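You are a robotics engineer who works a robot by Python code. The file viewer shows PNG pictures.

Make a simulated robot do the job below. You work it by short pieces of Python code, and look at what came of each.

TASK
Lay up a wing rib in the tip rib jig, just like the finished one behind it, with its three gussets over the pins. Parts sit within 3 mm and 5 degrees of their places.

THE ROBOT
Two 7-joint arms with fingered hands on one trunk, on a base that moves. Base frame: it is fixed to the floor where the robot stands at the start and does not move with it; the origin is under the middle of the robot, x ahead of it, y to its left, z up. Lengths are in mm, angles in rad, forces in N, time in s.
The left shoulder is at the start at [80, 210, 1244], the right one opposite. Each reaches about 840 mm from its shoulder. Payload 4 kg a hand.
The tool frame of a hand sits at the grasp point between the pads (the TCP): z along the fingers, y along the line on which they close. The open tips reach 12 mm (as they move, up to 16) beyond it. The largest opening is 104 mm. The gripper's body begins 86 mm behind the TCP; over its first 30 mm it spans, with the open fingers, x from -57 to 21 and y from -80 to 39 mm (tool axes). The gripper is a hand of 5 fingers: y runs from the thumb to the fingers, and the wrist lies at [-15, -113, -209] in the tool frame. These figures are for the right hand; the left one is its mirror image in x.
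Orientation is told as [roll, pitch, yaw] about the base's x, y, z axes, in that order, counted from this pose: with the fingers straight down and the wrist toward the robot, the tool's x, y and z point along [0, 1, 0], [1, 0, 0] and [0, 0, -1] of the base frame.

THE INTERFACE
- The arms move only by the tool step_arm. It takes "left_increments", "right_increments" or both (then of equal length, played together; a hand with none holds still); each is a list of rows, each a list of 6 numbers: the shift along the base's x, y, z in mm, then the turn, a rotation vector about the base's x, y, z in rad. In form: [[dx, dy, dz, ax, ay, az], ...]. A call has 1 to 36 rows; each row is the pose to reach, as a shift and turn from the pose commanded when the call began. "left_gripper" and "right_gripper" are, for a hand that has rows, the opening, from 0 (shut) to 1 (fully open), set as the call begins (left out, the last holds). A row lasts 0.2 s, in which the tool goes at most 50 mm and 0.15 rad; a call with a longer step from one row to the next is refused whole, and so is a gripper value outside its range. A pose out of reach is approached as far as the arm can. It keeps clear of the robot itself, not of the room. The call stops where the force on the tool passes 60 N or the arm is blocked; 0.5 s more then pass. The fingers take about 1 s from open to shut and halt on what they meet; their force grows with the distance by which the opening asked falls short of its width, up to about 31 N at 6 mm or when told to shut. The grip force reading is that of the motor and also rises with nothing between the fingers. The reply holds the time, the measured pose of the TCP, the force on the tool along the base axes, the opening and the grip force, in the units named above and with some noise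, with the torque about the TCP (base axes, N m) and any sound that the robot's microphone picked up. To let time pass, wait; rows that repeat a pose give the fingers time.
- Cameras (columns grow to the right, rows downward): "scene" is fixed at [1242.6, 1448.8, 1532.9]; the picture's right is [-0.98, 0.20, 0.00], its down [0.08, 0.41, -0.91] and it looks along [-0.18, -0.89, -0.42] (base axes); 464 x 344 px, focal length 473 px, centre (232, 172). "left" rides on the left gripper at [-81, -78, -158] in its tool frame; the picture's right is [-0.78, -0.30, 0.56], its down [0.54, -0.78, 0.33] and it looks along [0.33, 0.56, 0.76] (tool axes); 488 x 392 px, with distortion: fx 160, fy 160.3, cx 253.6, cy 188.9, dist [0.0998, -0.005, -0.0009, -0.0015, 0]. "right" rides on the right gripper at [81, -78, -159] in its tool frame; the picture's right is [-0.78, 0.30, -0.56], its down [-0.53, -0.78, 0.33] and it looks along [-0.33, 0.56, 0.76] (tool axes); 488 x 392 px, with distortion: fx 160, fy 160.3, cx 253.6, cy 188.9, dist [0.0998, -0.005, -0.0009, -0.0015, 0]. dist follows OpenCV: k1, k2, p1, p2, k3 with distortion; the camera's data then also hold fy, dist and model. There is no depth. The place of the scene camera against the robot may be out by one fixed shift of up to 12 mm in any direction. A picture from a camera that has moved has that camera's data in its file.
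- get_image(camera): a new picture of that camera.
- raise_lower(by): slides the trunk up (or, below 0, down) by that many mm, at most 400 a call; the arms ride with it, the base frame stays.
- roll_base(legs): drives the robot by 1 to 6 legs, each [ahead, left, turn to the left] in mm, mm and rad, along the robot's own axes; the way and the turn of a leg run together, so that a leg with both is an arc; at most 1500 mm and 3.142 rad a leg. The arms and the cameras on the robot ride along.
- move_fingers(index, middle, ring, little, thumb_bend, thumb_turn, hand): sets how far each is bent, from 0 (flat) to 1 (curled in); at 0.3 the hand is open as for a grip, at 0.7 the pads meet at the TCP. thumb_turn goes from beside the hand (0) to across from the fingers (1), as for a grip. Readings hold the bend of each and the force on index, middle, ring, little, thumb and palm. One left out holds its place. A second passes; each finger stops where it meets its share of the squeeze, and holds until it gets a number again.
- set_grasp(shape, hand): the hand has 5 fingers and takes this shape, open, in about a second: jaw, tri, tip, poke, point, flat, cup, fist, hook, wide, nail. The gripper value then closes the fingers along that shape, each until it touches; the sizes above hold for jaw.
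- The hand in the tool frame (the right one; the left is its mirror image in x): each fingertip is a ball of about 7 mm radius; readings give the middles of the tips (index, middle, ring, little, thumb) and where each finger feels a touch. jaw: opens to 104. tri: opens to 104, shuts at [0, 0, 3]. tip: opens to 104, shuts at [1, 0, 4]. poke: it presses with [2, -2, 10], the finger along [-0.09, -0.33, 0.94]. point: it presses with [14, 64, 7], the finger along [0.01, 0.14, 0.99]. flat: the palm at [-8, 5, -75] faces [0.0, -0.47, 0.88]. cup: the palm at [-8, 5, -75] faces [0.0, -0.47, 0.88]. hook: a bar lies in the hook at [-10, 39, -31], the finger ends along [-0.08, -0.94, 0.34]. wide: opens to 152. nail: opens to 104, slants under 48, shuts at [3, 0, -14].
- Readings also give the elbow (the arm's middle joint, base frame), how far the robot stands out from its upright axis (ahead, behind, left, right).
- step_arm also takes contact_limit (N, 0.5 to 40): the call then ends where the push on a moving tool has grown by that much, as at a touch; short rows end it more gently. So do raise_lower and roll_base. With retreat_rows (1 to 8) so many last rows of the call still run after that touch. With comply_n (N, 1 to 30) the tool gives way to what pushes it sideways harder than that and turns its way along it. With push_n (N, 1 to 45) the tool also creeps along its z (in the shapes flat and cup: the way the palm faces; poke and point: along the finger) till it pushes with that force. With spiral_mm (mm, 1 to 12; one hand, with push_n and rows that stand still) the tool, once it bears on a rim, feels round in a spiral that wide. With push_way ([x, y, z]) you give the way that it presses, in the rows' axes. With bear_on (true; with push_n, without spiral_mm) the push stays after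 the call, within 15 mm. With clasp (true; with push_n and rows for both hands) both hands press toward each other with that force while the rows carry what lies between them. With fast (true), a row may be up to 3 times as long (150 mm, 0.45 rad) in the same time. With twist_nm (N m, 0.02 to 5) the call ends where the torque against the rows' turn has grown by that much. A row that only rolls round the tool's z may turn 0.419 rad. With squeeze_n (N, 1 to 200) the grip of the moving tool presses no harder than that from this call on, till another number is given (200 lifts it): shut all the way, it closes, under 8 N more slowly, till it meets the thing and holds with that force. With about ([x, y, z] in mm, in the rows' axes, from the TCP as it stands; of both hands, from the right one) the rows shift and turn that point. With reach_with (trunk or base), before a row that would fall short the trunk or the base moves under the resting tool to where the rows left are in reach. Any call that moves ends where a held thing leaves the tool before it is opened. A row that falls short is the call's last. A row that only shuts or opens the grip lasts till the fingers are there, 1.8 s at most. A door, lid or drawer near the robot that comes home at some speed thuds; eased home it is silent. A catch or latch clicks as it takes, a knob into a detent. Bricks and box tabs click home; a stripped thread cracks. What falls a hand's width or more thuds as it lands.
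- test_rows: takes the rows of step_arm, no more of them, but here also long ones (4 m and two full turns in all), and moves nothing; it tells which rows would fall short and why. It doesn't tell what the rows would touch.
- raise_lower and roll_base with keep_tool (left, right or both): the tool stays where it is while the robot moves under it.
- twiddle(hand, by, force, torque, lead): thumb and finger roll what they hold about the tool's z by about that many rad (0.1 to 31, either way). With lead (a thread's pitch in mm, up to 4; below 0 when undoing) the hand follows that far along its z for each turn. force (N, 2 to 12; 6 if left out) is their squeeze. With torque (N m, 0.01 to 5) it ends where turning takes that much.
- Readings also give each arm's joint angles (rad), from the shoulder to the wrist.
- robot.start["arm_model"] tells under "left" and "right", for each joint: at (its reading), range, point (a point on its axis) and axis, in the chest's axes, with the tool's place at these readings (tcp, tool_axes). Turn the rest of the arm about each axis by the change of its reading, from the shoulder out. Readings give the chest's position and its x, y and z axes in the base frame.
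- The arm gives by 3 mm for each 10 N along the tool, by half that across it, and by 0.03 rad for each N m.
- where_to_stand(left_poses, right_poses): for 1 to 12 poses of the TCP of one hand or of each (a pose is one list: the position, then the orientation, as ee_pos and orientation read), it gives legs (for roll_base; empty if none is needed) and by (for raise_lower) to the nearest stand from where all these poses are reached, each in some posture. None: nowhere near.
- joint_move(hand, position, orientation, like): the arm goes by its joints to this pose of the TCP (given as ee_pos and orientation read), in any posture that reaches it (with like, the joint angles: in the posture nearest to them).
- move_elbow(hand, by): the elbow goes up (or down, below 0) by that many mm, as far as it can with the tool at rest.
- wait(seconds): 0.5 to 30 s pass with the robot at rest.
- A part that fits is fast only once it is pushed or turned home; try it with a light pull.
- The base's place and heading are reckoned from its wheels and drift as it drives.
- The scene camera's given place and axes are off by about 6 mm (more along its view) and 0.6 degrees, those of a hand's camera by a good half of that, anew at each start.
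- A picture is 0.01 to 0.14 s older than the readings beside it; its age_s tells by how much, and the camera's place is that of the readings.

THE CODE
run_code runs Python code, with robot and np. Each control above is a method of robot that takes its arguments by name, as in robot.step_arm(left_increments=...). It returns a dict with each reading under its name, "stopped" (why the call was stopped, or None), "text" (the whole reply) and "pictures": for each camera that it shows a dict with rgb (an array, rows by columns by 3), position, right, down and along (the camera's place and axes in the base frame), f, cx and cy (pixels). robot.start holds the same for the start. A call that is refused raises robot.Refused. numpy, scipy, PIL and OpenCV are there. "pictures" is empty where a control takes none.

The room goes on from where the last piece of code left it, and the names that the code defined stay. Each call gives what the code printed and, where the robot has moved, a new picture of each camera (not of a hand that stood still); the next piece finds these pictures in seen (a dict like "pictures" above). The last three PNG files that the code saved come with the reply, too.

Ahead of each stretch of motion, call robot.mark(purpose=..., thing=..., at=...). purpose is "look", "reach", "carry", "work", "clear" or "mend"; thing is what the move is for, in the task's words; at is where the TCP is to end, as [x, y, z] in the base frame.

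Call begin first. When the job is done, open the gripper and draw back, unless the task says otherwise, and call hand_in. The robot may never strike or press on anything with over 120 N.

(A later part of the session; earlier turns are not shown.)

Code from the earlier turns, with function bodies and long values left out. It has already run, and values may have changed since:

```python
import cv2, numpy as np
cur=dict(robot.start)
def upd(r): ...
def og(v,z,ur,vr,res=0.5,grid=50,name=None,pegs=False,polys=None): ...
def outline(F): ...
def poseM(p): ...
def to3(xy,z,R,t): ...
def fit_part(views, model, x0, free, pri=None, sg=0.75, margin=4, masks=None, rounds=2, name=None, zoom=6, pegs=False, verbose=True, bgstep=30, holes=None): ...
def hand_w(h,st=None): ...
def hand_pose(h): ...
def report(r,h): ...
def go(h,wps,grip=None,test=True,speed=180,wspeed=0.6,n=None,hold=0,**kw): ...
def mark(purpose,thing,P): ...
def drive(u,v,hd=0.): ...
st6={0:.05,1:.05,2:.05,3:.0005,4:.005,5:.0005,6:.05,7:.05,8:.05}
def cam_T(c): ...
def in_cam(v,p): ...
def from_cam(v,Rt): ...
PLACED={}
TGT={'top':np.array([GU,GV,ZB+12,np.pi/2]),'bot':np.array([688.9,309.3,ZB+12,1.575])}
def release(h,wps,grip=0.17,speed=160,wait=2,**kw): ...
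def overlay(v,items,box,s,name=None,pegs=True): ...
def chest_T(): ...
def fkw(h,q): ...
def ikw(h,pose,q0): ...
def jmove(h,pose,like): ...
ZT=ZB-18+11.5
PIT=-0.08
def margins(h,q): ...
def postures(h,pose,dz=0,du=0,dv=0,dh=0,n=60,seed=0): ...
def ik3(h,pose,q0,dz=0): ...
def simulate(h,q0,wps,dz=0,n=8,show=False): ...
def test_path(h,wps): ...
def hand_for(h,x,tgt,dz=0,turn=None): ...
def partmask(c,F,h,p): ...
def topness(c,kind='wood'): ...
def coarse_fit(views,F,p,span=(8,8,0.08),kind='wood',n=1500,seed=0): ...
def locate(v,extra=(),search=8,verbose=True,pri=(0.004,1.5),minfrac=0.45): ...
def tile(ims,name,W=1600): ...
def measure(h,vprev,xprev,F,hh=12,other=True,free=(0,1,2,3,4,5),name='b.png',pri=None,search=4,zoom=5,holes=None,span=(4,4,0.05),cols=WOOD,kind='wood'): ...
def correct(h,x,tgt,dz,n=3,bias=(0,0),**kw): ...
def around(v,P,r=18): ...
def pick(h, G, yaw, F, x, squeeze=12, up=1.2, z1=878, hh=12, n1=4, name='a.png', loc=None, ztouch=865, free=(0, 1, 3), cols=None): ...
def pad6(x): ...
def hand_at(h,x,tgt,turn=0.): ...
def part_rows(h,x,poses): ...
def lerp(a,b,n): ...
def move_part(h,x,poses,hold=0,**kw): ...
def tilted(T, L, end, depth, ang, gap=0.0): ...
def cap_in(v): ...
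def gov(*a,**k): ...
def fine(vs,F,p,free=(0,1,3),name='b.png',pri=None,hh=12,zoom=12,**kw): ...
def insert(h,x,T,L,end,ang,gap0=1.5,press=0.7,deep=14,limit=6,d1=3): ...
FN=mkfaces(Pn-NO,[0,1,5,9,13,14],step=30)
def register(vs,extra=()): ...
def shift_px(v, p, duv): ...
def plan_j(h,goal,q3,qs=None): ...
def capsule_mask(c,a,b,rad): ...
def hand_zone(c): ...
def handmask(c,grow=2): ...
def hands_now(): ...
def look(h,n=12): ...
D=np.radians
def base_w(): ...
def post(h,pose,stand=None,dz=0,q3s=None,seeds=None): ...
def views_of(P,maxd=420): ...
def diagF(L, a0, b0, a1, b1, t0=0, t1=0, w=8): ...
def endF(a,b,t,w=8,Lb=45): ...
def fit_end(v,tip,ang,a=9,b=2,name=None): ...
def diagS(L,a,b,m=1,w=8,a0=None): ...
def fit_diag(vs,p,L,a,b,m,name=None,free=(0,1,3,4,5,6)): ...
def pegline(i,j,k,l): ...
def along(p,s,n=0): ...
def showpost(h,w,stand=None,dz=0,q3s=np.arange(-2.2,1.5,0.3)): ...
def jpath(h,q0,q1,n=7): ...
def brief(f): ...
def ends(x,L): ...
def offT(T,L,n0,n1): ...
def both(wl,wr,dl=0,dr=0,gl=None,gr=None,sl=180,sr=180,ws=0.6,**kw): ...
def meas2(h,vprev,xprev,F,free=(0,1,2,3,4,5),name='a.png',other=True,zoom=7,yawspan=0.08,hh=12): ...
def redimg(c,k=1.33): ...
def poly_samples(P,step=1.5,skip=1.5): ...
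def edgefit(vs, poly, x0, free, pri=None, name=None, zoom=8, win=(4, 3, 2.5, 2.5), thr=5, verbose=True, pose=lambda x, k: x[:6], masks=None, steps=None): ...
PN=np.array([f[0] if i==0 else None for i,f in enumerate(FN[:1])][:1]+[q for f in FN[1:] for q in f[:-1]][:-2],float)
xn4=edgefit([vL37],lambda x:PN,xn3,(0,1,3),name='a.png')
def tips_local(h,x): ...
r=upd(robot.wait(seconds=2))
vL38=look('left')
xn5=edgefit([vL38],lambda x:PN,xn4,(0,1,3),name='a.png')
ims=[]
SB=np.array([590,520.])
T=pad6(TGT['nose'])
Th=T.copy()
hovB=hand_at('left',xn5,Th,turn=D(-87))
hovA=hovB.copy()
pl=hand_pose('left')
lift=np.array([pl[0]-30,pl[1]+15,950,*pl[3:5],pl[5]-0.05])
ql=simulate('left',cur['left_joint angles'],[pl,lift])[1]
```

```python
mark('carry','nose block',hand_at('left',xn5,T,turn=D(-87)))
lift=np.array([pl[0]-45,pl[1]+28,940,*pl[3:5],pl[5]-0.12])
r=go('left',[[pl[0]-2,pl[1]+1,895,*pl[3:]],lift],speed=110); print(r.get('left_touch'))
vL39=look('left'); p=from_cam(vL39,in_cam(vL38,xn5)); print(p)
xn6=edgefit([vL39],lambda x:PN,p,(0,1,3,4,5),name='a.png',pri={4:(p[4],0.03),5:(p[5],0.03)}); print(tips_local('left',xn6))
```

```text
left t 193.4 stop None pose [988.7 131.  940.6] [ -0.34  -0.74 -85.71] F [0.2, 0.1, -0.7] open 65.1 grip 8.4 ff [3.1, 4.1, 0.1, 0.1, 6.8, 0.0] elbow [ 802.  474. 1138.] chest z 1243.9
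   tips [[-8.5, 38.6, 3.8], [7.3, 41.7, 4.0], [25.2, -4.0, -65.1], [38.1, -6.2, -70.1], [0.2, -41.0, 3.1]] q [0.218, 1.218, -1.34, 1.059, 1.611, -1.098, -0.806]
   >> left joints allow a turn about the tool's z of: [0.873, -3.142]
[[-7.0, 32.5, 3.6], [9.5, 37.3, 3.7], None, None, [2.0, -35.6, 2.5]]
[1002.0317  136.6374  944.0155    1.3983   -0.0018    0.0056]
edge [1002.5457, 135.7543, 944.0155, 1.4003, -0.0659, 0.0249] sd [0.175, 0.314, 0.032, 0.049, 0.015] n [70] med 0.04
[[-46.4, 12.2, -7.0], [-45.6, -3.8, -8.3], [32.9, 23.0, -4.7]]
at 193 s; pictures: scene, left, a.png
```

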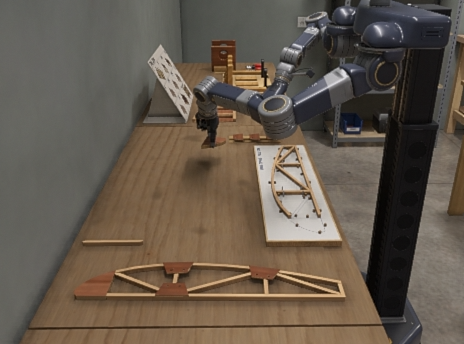

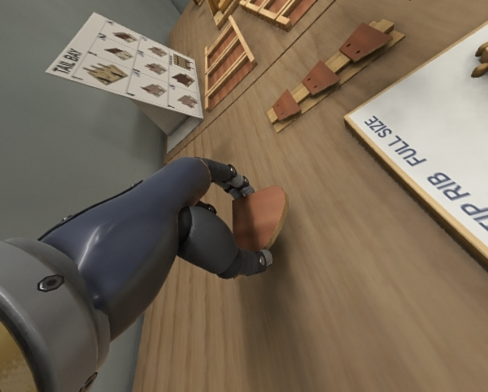

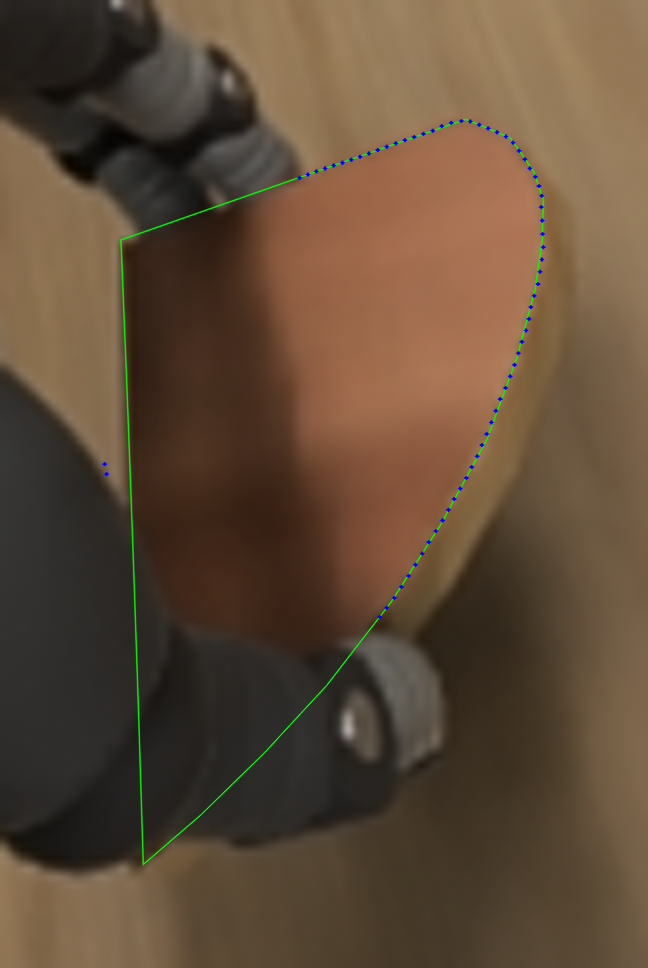

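```python
hovA[2]=958
r=go('left',[[820,235,962,0,-0.01,D(-122)],hovA],speed=170,wspeed=0.55); print(r.get('left_touch'))
assert r and not r['stopped']
print(r['stands out'])
r=drive(*SB); report(r,'left'); print(r.get('left_touch'))
vL40=look('left'); vR37=look('right')
p=from_cam(vL40,in_cam(vL38,xn5)); register([vL40,vR37],[(FN,13,p)])
p=from_cam(vL40,in_cam(vL38,xn5)); print(p,hand_pose('left'),base_w())
tile([gov(vL40,[(FN,12,p)],around(vL40,(724,560,890),110),3),gov(vR37,[(FN,12,p)],around(vR37,(724,530,890),110),3)],'a.png')
```

```text
left t 197.7 stop None pose [570.9 259.9 958.8] [   0.17   -0.34 -165.59] F [0.2, -0.3, 0.9] open 64.9 grip 8.0 ff [2.7, 4.4, 0.1, 0.1, 6.8, 0.0] elbow [ 734.  559. 1091.] chest z 1242.3
   tips [[-9.3, 37.7, 3.2], [9.3, 41.8, 4.1], [25.2, -4.0, -65.1], [38.1, -6.2, -70.1], [0.2, -41.0, 3.1]] q [0.609, 1.031, -1.744, 2.286, 1.656, -1.548, -1.161]
   >> left joints allow a turn about the tool's z of: [3.491, -0.698]
[[-7.4, 32.3, 3.6], [10.2, 36.9, 4.0], None, None, [2.5, -35.8, 2.9]]
[381.0, 270.0, 439.0, 576.0]
drive None at [594.2 527.3   0. ] 0.0041999999999999815
left t 200.5 stop None pose [718.6 596.  958.1] [   0.06   -0.57 -166.1 ] F [-0.2, 0.6, 0.6] open 66.0 grip 8.1 ff [3.0, 4.5, 0.0, 0.1, 7.0, 0.0] elbow [ 881.  892. 1092.] chest z 1241.3
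   tips [[-8.4, 37.8, 4.0], [9.3, 41.8, 4.1], [25.2, -4.0, -65.1], [38.1, -6.2, -70.1], [0.2, -41.0, 3.1]] q [0.602, 1.033, -1.738, 2.281, 1.662, -1.552, -1.166]
[[-6.6, 32.7, 3.9], [10.3, 37.2, 4.1], None, None, [2.2, -35.6, 2.6]]
stand [-4.7714 -4.3449 -0.0113] [('left', 6, [2.1, 0.5, -1.1], [-0.7, 0.4, -0.8]), ('right', 9, [0.8, -0.8, -0.1], [0.7, -0.4, 0.1])] rms 0.07
[721.6896 581.55   963.5737  -0.0092  -0.001    0.0014] [714.7869 593.0972 958.1      0.001   -0.01    -2.9041] [590.0424 524.9927]
at 200 s; pictures: scene, right, left, a.png
```

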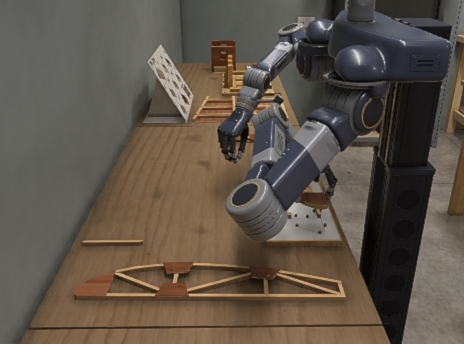

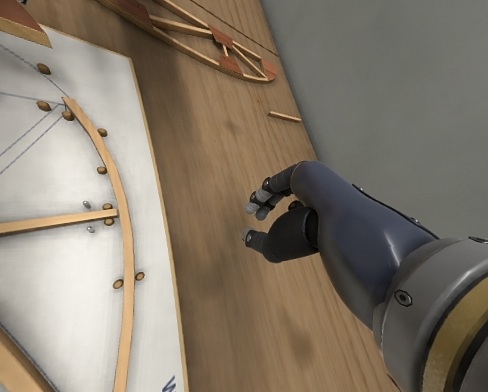

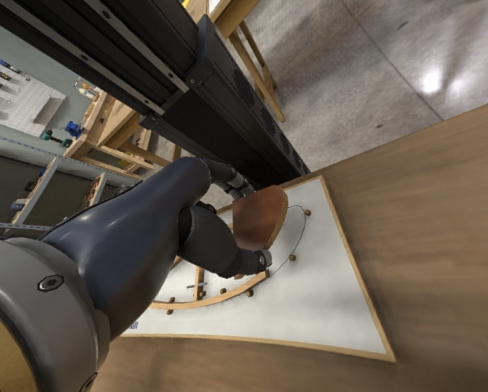

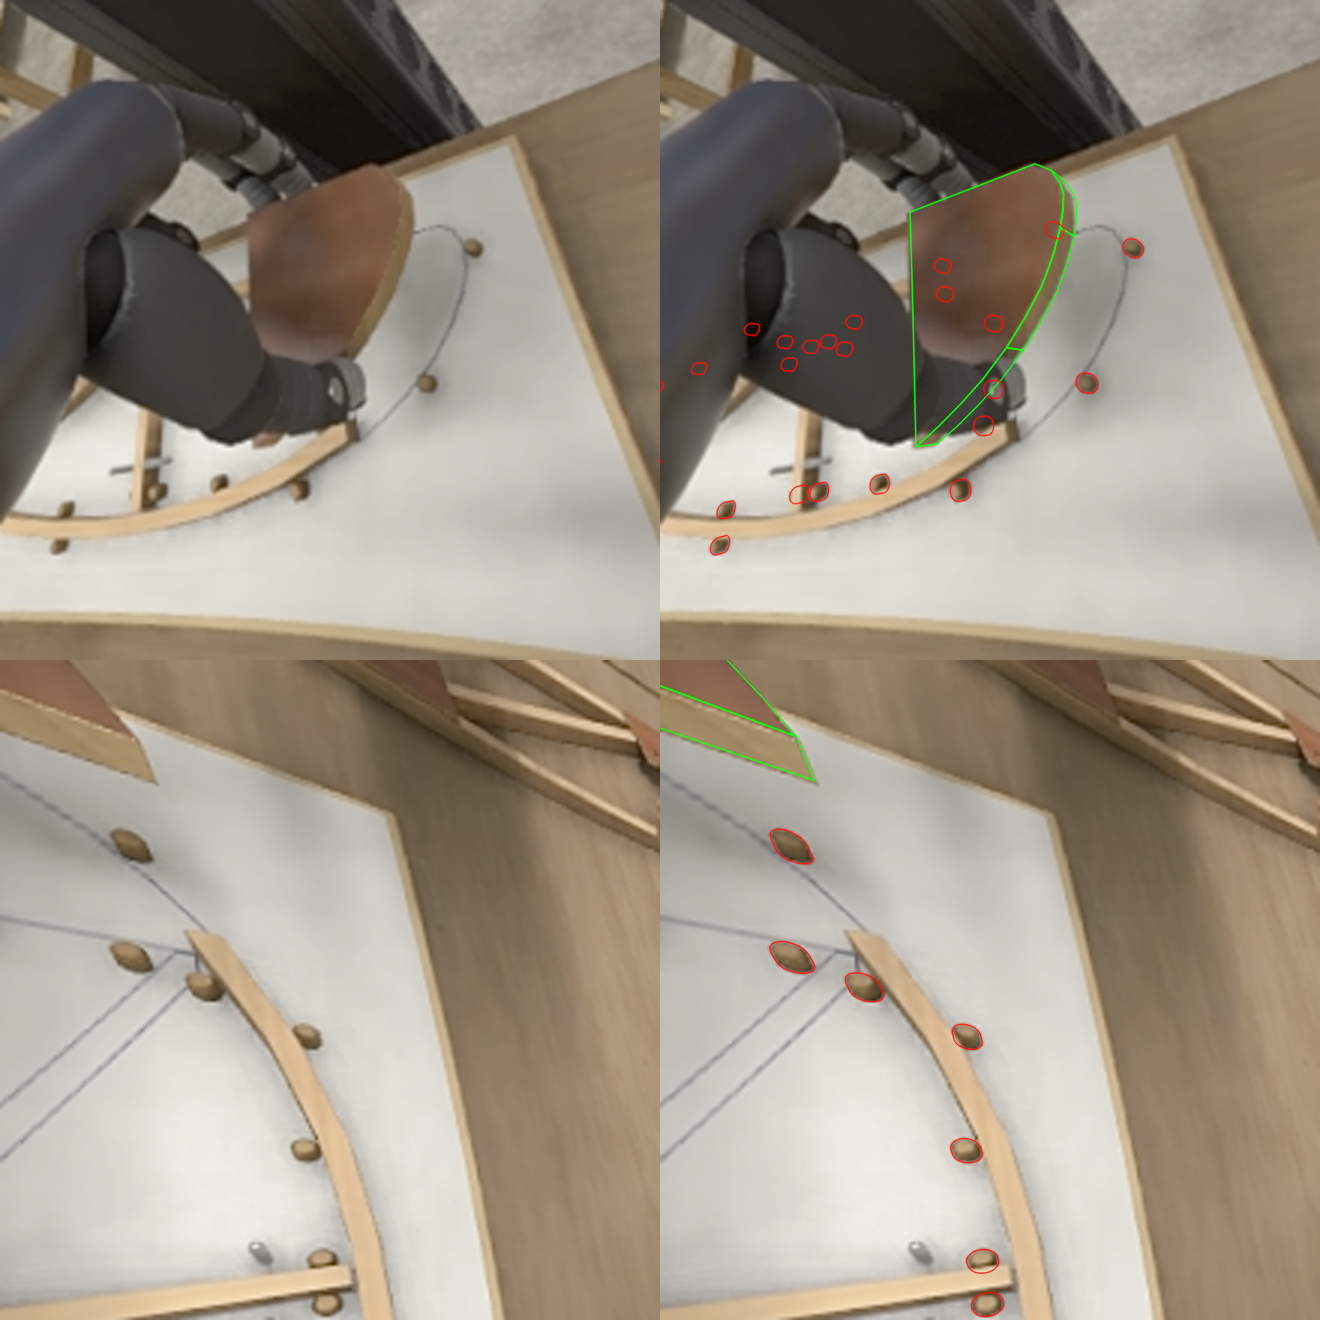

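```python
xn7=edgefit([vL40],lambda x:PN,p,(0,1,3),name='c.png'); 
pre=T.copy(); pre[2]+=16.5; pre[1]+=1.5
r=go('left',[hand_at('left',p,pre)],speed=100); print(r.get('left_touch'))
vL41=look('left'); vR38=look('right'); p=from_cam(vL41,in_cam(vL38,xn5))
for w in (vL41,vR38): locate(w,[(FN,13,p)],search=2)
p=from_cam(vL41,in_cam(vL38,xn5)); print(p)
xn8=fine([vL41,vR38],FN,p,free=(0,1,2,3,4,5),name='b.png',pri={4:(p[4],0.02),5:(p[5],0.02)},zoom=8)
its=[(FN,12,xn8),PLACED['top'],PLACED['bot']]
tile([gov(vL41,its,around(vL41,(724,580,890),60),6),gov(vR38,its,around(vR38,(745,565,890),60),6)],'a.png')
```

```text
edge [723.0607, 581.4773, 963.5737, 0.0411, -0.001, 0.0014] sd [0.211, 0.182, 0.006] n [68] med 0.14
left t 201.6 stop None pose [717.4 590.8 908.6] [  -0.06   -0.46 -165.88] F [-0.3, 0.8, -0.3] open 64.6 grip 8.3 ff [2.9, 4.3, 0.0, 0.0, 6.8, 0.0] elbow [ 870.  897. 1076.] chest z 1241.5
   tips [[-8.8, 36.7, 3.4], [8.0, 42.2, 3.8], [25.2, -4.0, -65.1], [38.1, -6.2, -70.1], [0.3, -41.4, 2.4]] q [0.67, 0.967, -1.936, 2.19, 1.508, -1.473, -1.29]
   >> left joints allow a turn about the tool's z of: [3.84, -1.222]
[[-6.3, 32.3, 4.2], [8.7, 37.4, 3.8], None, None, [3.3, -36.0, 2.9]]
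locate left [0, 1, 6, 9] rms 0.11 [ 1.3  0.1 -0.8] [ 0.2 -0.2 -0.2]
locate right [4, 5, 6, 9, 14, 15, 18, 19] rms 0.07 [ 1.4 -2.2  0.9] [ 1.3  0.4 -0.7]
[723.6856 578.1748 911.8175  -0.0012   0.       0.0015]
fit [724.2927, 576.8533, 913.7842, -0.0301, -0.0055, -0.0001] sd [0.0493, 0.0575, 0.0675, 0.0013, 0.0019, 0.0028] rms [6.16 6.93]
at 202 s; pictures: scene, left, c.png, b.png, a.png
```

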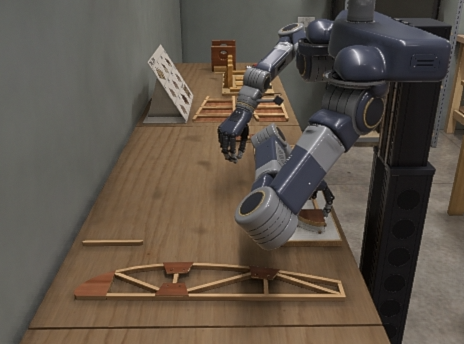

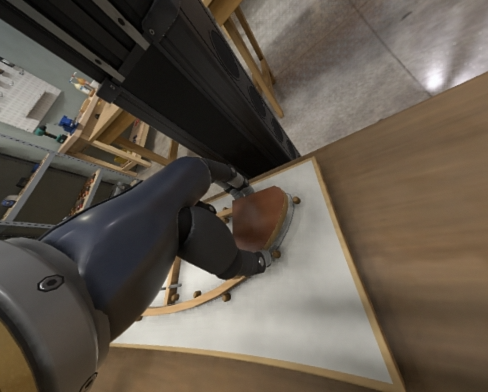

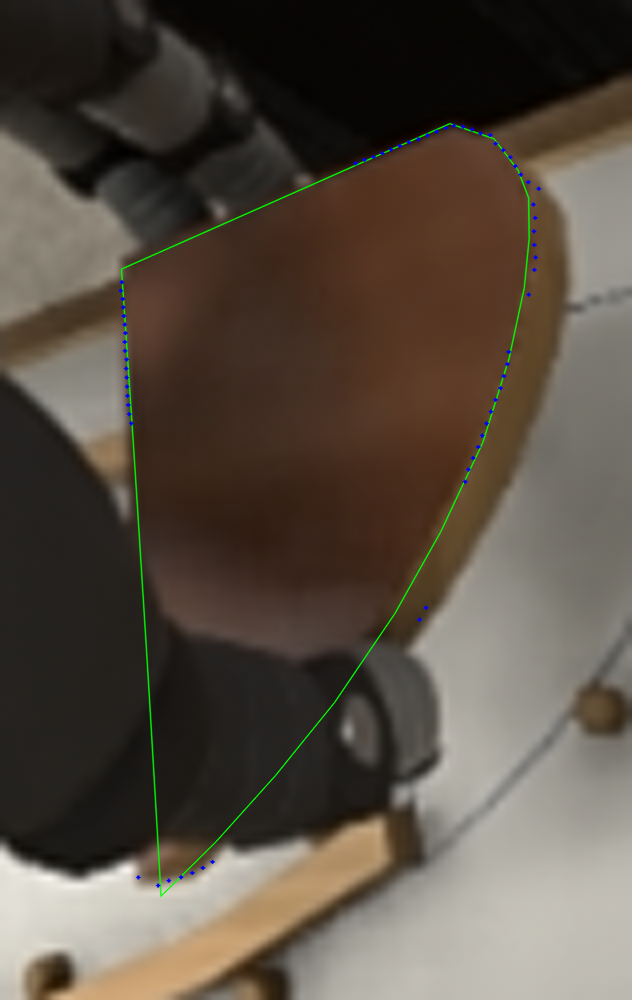

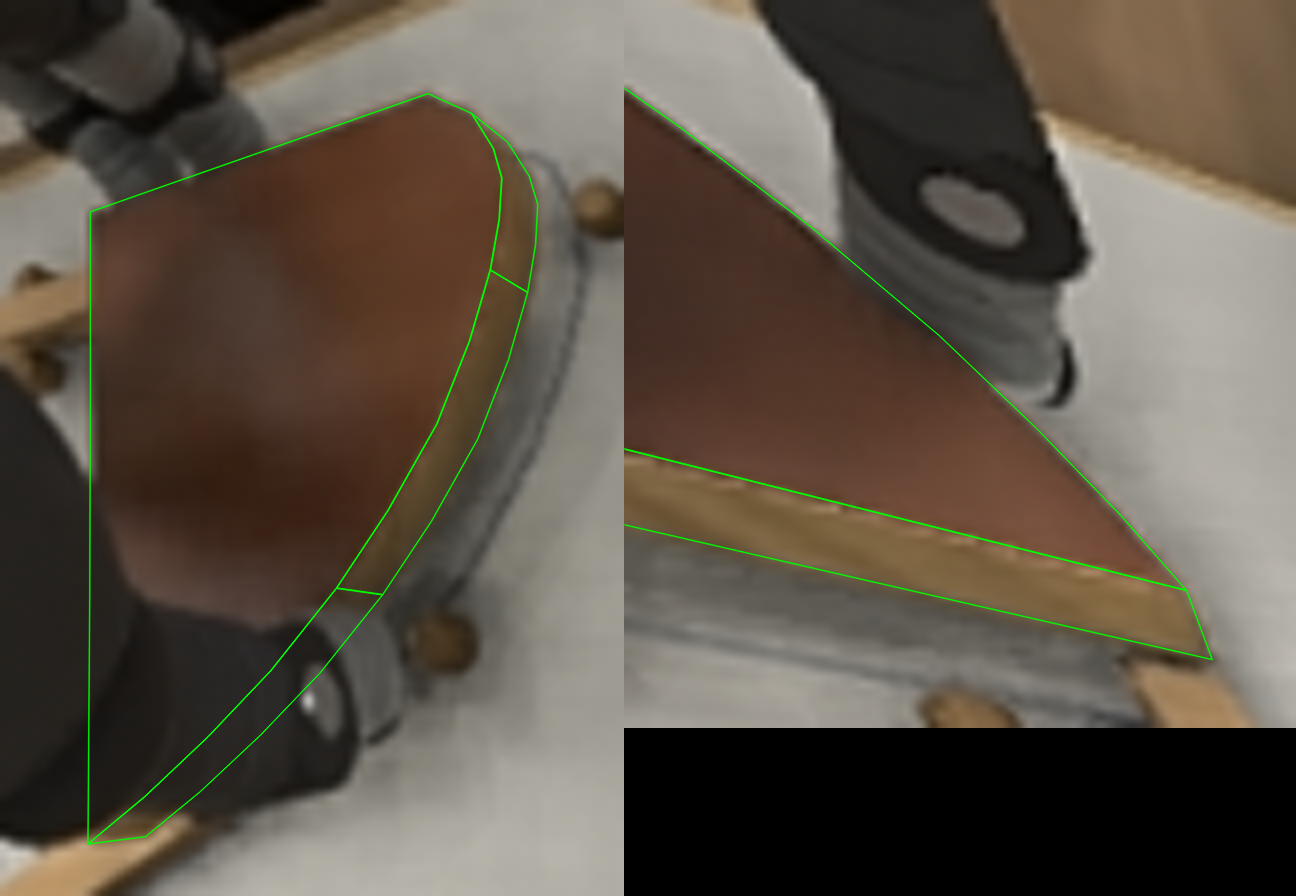

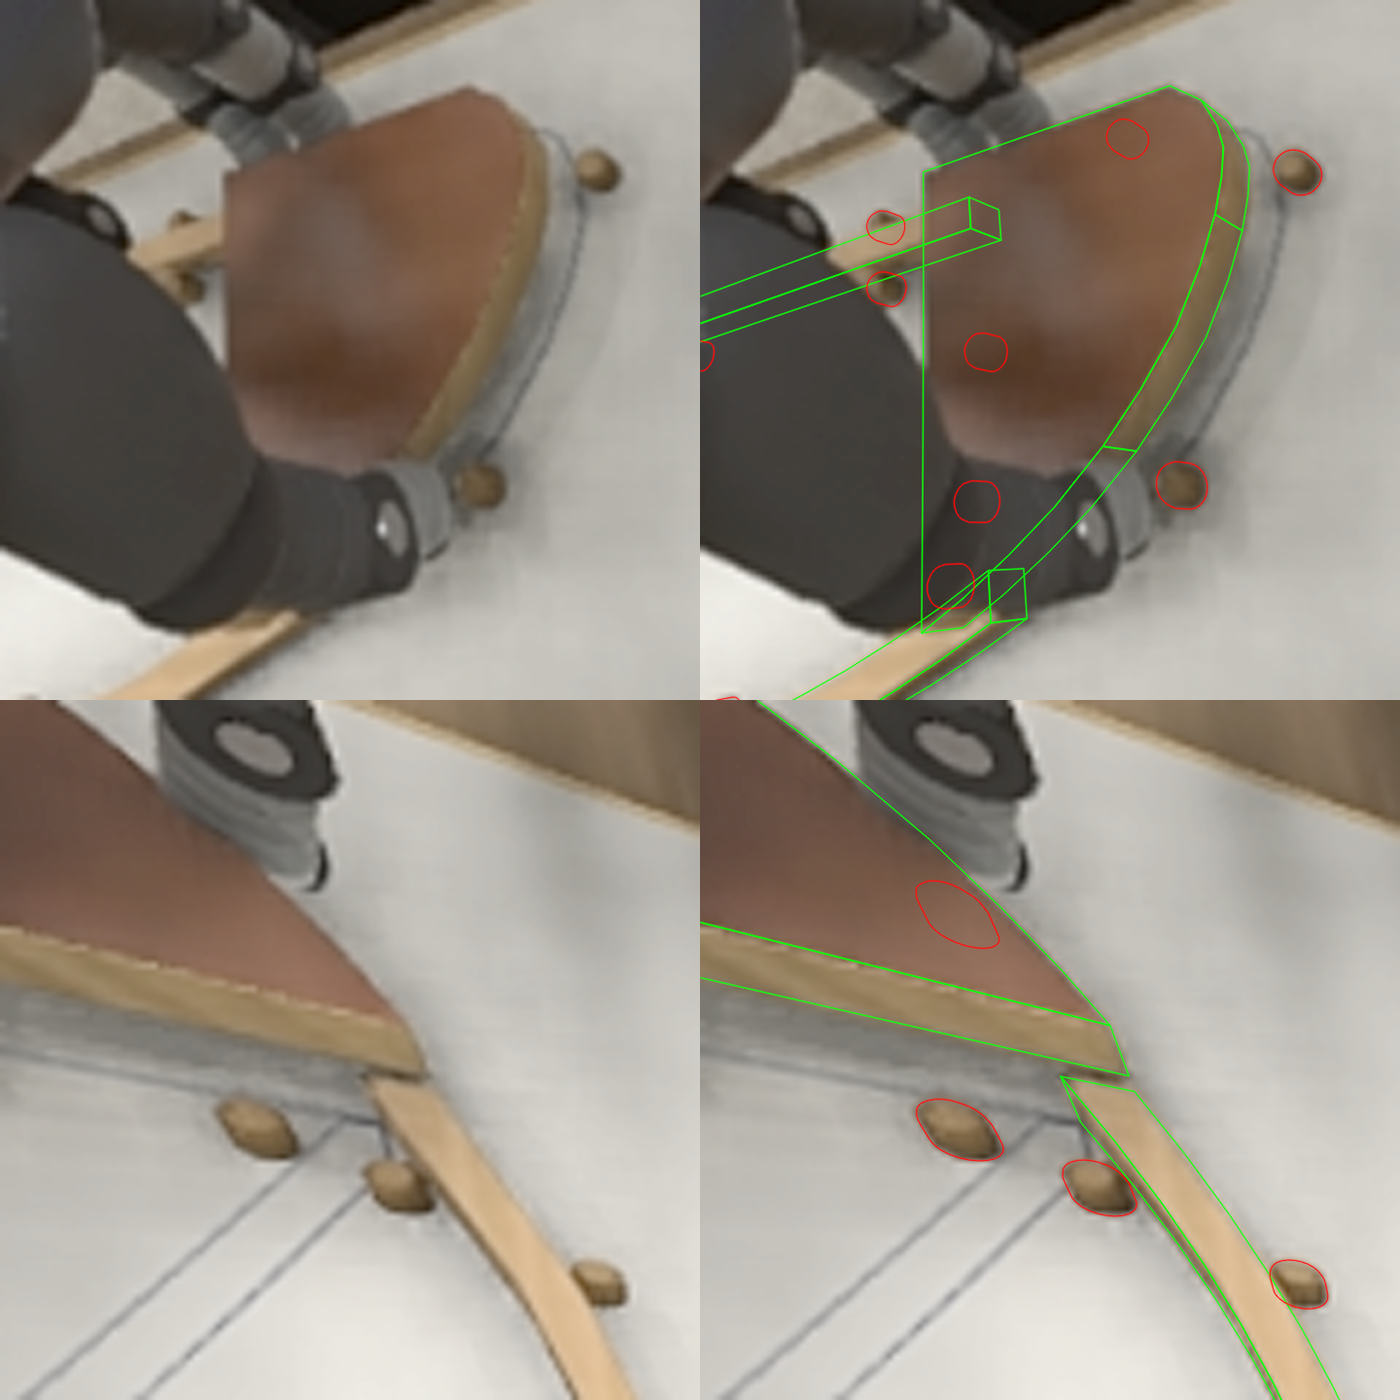

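```python
z0=T[2]; print(to3(outline(PLACED['top'][0]),0,*poseM(pad6(PLACED['top'][2])))[:,1].max(),to3(outline(PLACED['bot'][0]),0,*poseM(pad6(PLACED['bot'][2])))[:,1].max(),tips_local('left',xn8))
a=[724.3,578.5,z0+14.5,0,0,0]; b=[724.3,578.3,z0+10,0,0,-0.02]; c_=[724.3,577.0,z0+9,0,0,-0.03]; d_=[724.1,577.0,z0+2.5,0,0,-0.06]
poses=lerp(xn8,a,2)+lerp(a,b,3)+lerp(b,c_,2)+lerp(c_,d_,7)
r=move_part('left',xn8,poses,contact_limit=3)
vL42=look('left'); vR39=look('right'); p=from_cam(vL42,in_cam(vL41,xn8))
for w in (vL42,vR39): locate(w,[(FN,13,p)],search=2)
p=from_cam(vL42,in_cam(vL41,xn8)); print(p)
xn9=fine([vL42,vR39],FN,p,free=(0,1,2,3,4,5),name='b.png',pri={4:(p[4],0.03),5:(p[5],0.03)},zoom=8); print(xn9-T)
its=[(FN,12,xn9)]
tile([gov(vL42,its,around(vL42,(724,580,890),60),6),gov(vR39,its,around(vR39,(745,565,890),60),6)],'a.png')
```

```text
563.4312627132095 563.1145730969411 [[-45.1, 12.3, -8.2], [-45.8, -5.4, -8.7], [32.5, 24.8, -7.8]]
left t 205.2 stop stopped in row 14 (left hand): the force on the tool changed by as much as was asked; the commanded pose now lies on the row's line, as far along as the tool got pose [717.2 589.1 892.5] [   0.52    2.98 -164.16] F [0.5, 1.1, 2.1] open 64.8 grip 8.2 ff [3.0, 4.2, 0.1, 0.0, 8.2, 0.1] elbow [ 866.  900. 1078.] chest z 1241.4
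   tips [[-7.8, 37.3, 4.0], [9.9, 42.4, 4.7], [25.2, -4.0, -65.1], [38.1, -6.2, -70.1], [0.1, -41.0, 2.8]] q [0.681, 0.956, -2.005, 2.21, 1.391, -1.426, -1.243]
   >> left joints allow a turn about the tool's z of: [3.84, -1.047]
   >> stopped in row 14 (left hand): the force on the tool changed by as much as was asked; the commanded pose now lies on the row's line, as far along as the tool got
[[-6.5, 32.9, 4.1], [10.2, 37.1, 5.7], None, None, [1.8, -36.6, 4.6]] [0.0, -0.08, -0.03]
locate left [0, 6, 9] rms 0.10 [ 2.1  0.6 -1.5] [-1.2  0.9  0.4]
locate right [4, 5, 6, 9, 14, 15, 18, 19] rms 0.06 [ 1.8 -1.9  1.1] [ 1.3  0.3 -0.9]
[724.4239 576.3785 899.5178  -0.0008   0.0014  -0.0605]
fit [726.5679, 579.4925, 901.6755, -0.0671, 0.0975, 0.0941] sd [0.0785, 0.0718, 0.109, 0.0022, 0.004, 0.0041] rms [6.5  7.99]
[ 2.5679  2.4925  5.9357 -0.0671  0.0975  0.0941]
at 205 s; pictures: scene, left, b.png, a.png
```

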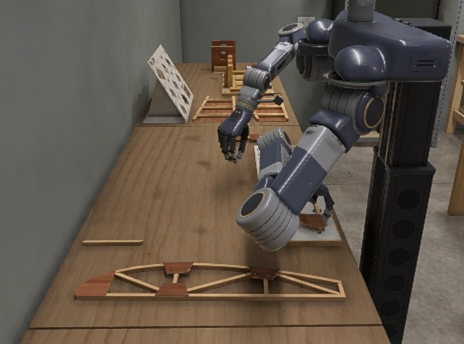

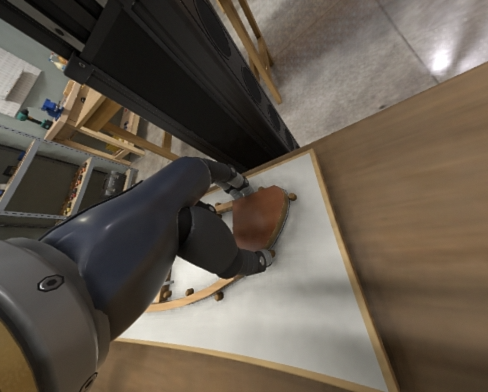

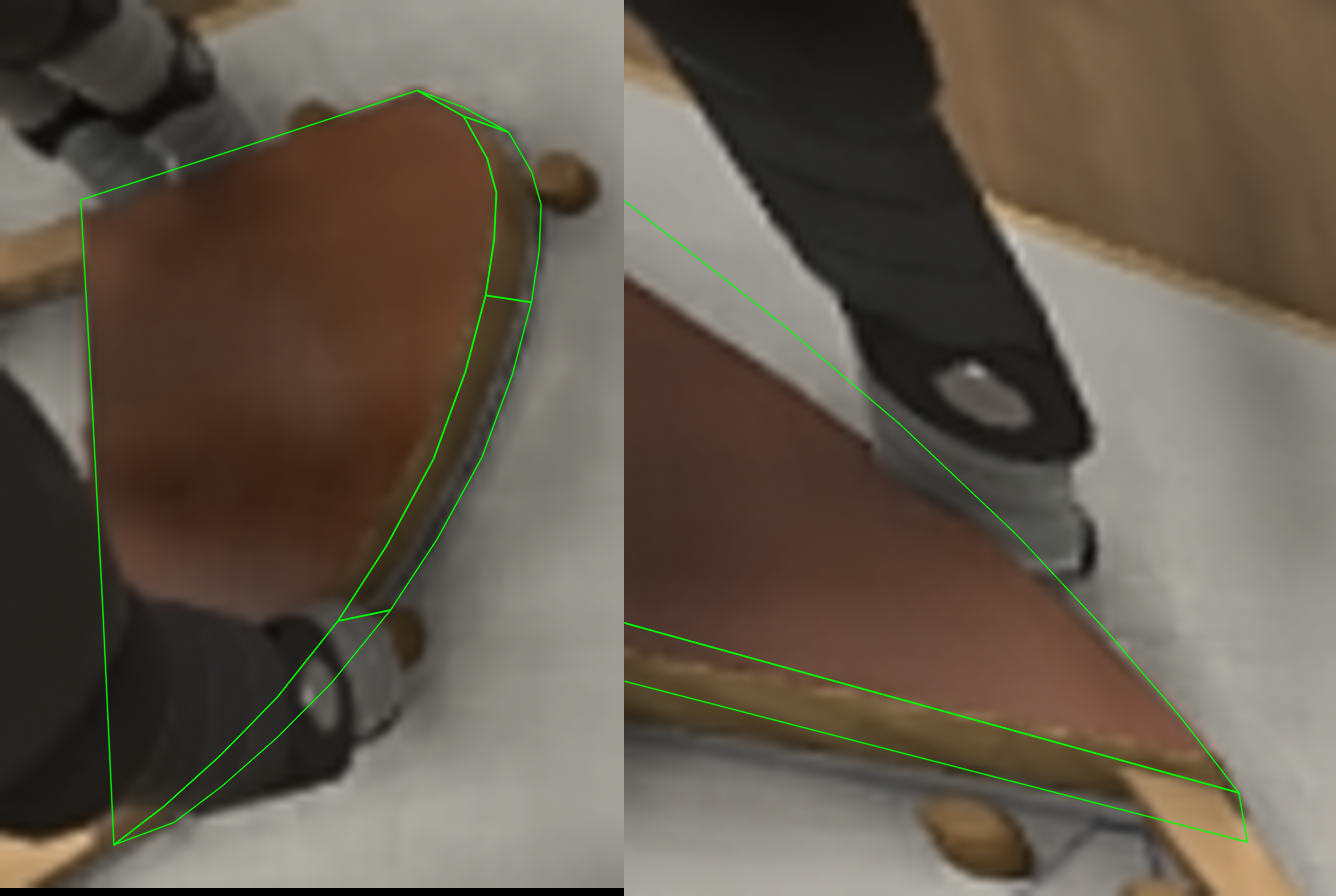

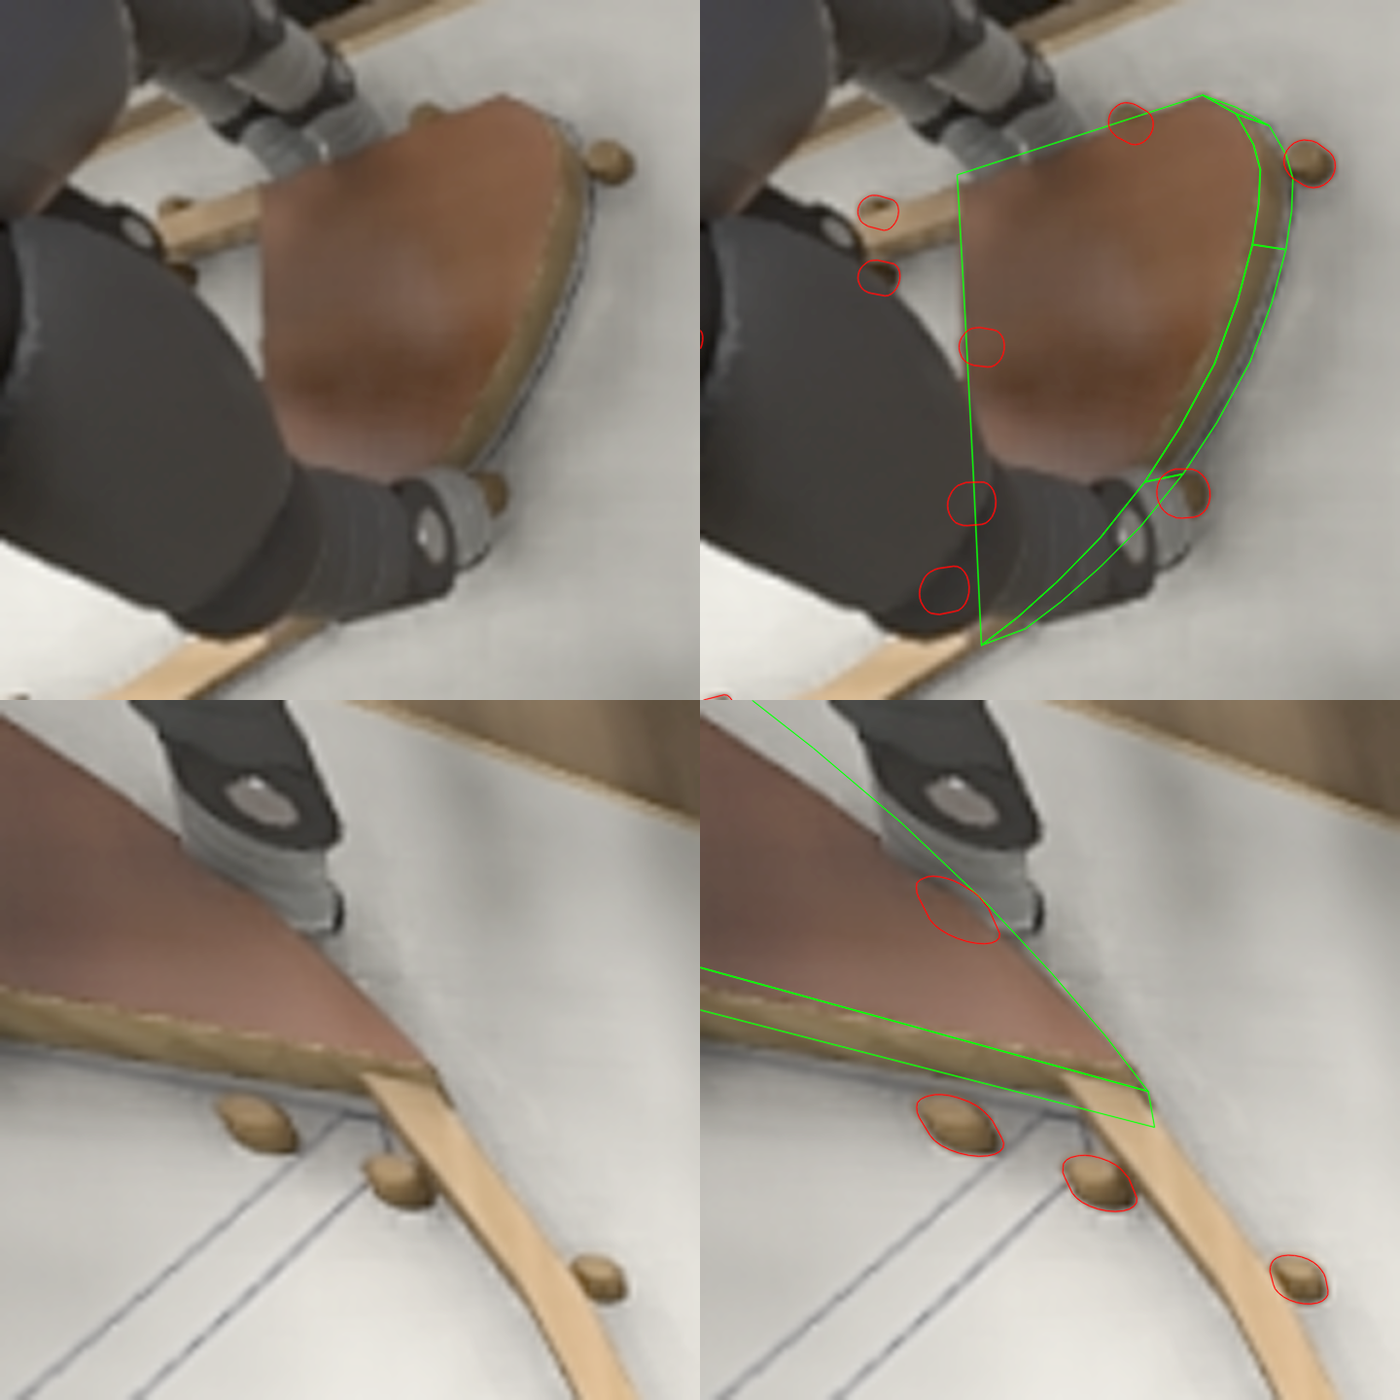

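```python
its=[(FN,12,p)]
tile([gov(vL42,its,around(vL42,(724,580,890),60),6),gov(vR39,its,around(vR39,(745,565,890),60),6)],'a.png')
```

```text
at 205 s; pictures: a.png
```

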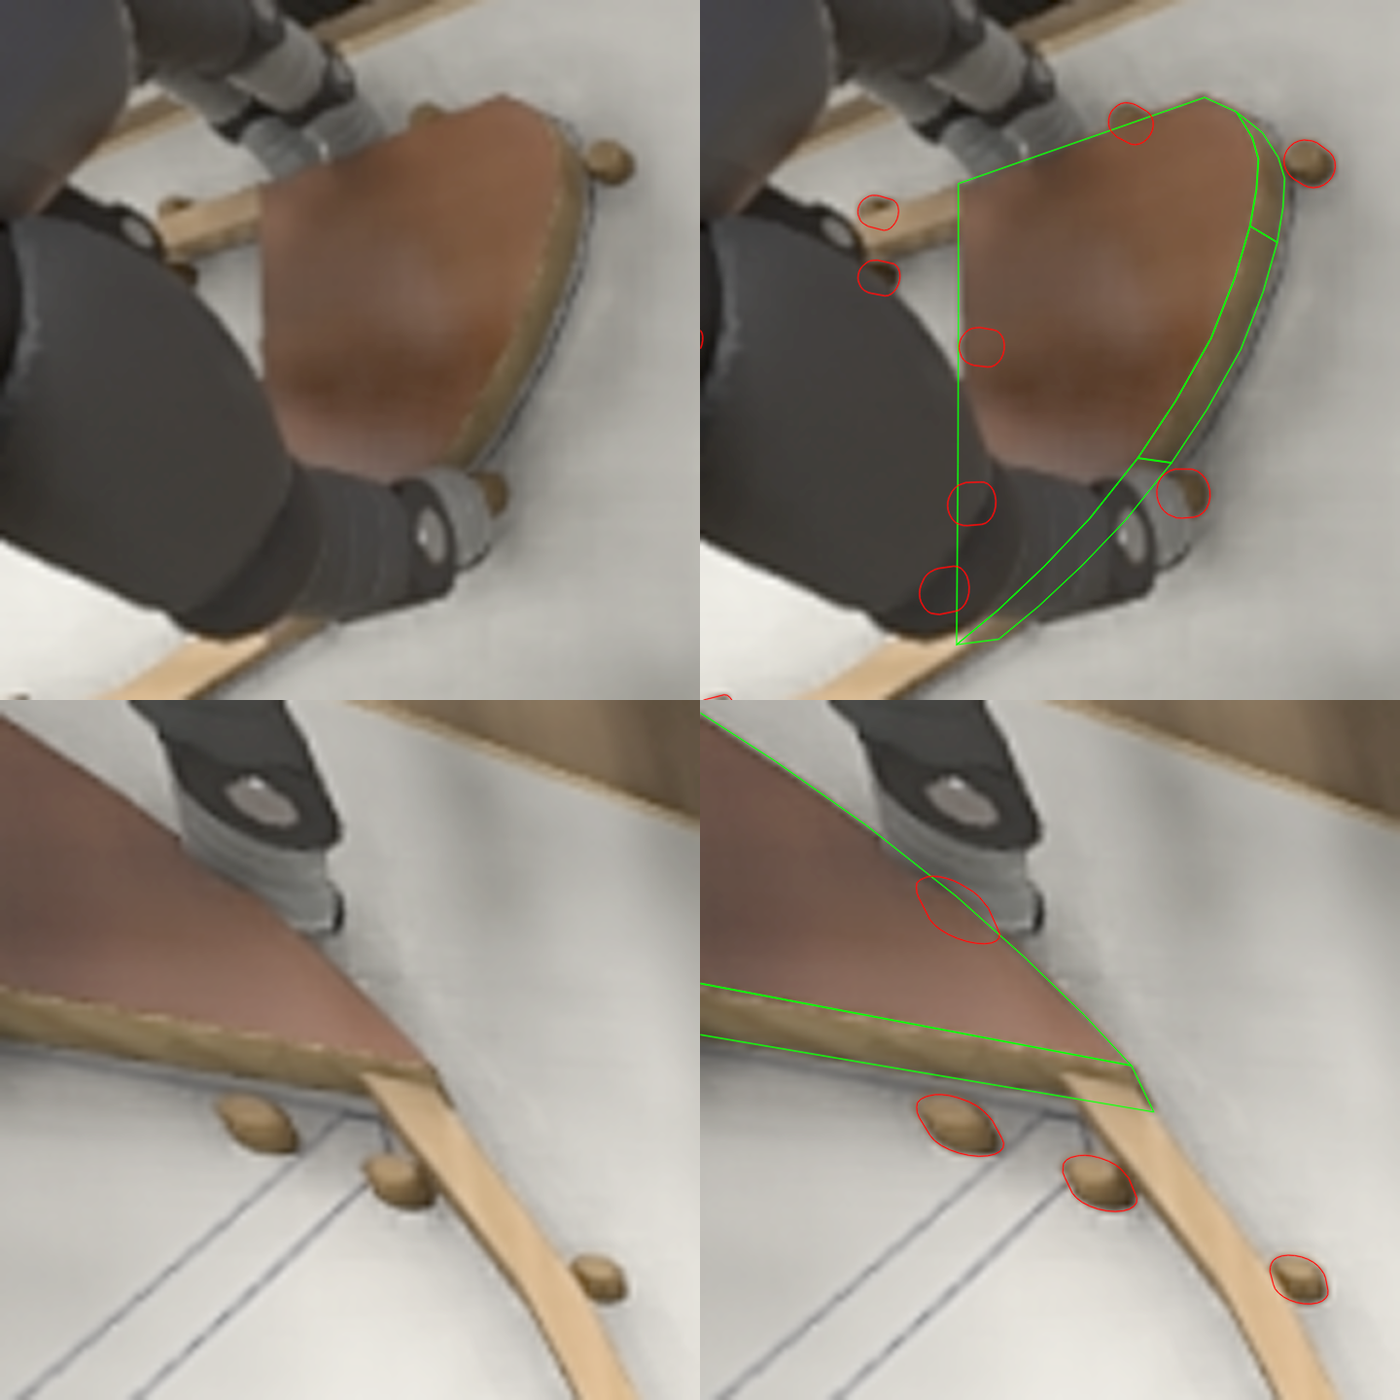

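```python
pl=hand_pose('left')
mark('clear','nose block',[pl[0],pl[1],935])
r=release('left',[[pl[0]+2,pl[1],935,0,0,pl[5]]],grip=0.76,speed=120,wait=3)
vL43=look('left'); vR40=look('right')
for w in (vL43,vR40): locate(w,[(FN,13,T)],search=2)
xnF=fit_part([vL43,vR40],lambda x,k:(FN,12,x),T,{i:st6[i] for i in range(6)},sg=0.62,pegs=True,margin=3); print(xnF-T)
its=[(FN,12,T)]
tile([gov(vL43,its,around(vL43,(724,580,890),60),6),gov(vR40,its,around(vR40,(745,565,890),60),6)],'a.png')
```

```text
left t 207.5 stop None pose [718.3 589.7 934.6] [   0.23    0.06 -164.22] F [0.1, 0.4, -0.6] open 78.6 grip 0.0 ff [0.0, 0.0, 0.0, 0.1, 0.0, 0.1] elbow [ 873.  899. 1078.] chest z 1241.5
   tips [[-9.2, 46.3, 4.5], [9.0, 46.5, 4.9], [25.0, -7.0, -55.4], [36.1, -7.8, -62.0], [0.4, -47.8, 3.8]] q [0.654, 0.99, -1.833, 2.25, 1.566, -1.515, -1.204]
   >> left joints allow a turn about the tool's z of: [3.665, -0.873]
locate left [0, 1, 6, 9] rms 0.08 [ 3.2  0.9 -2.6] [-0.8  1.3 -0.4]
locate right [4, 5, 6, 9, 14, 15, 18, 19] rms 0.07 [ 2.  -2.1  1. ] [ 1.3  0.3 -0.8]
fit [725.1196, 576.2338, 895.4591, 0.0058, 0.0209, 0.0213] sd [0.0667, 0.0466, 0.079, 0.0016, 0.0023, 0.003] rms [11.84 15.57]
[ 1.1196 -0.7662 -0.2807  0.0058  0.0209  0.0213]
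at 207 s; pictures: scene, left, a.png
```

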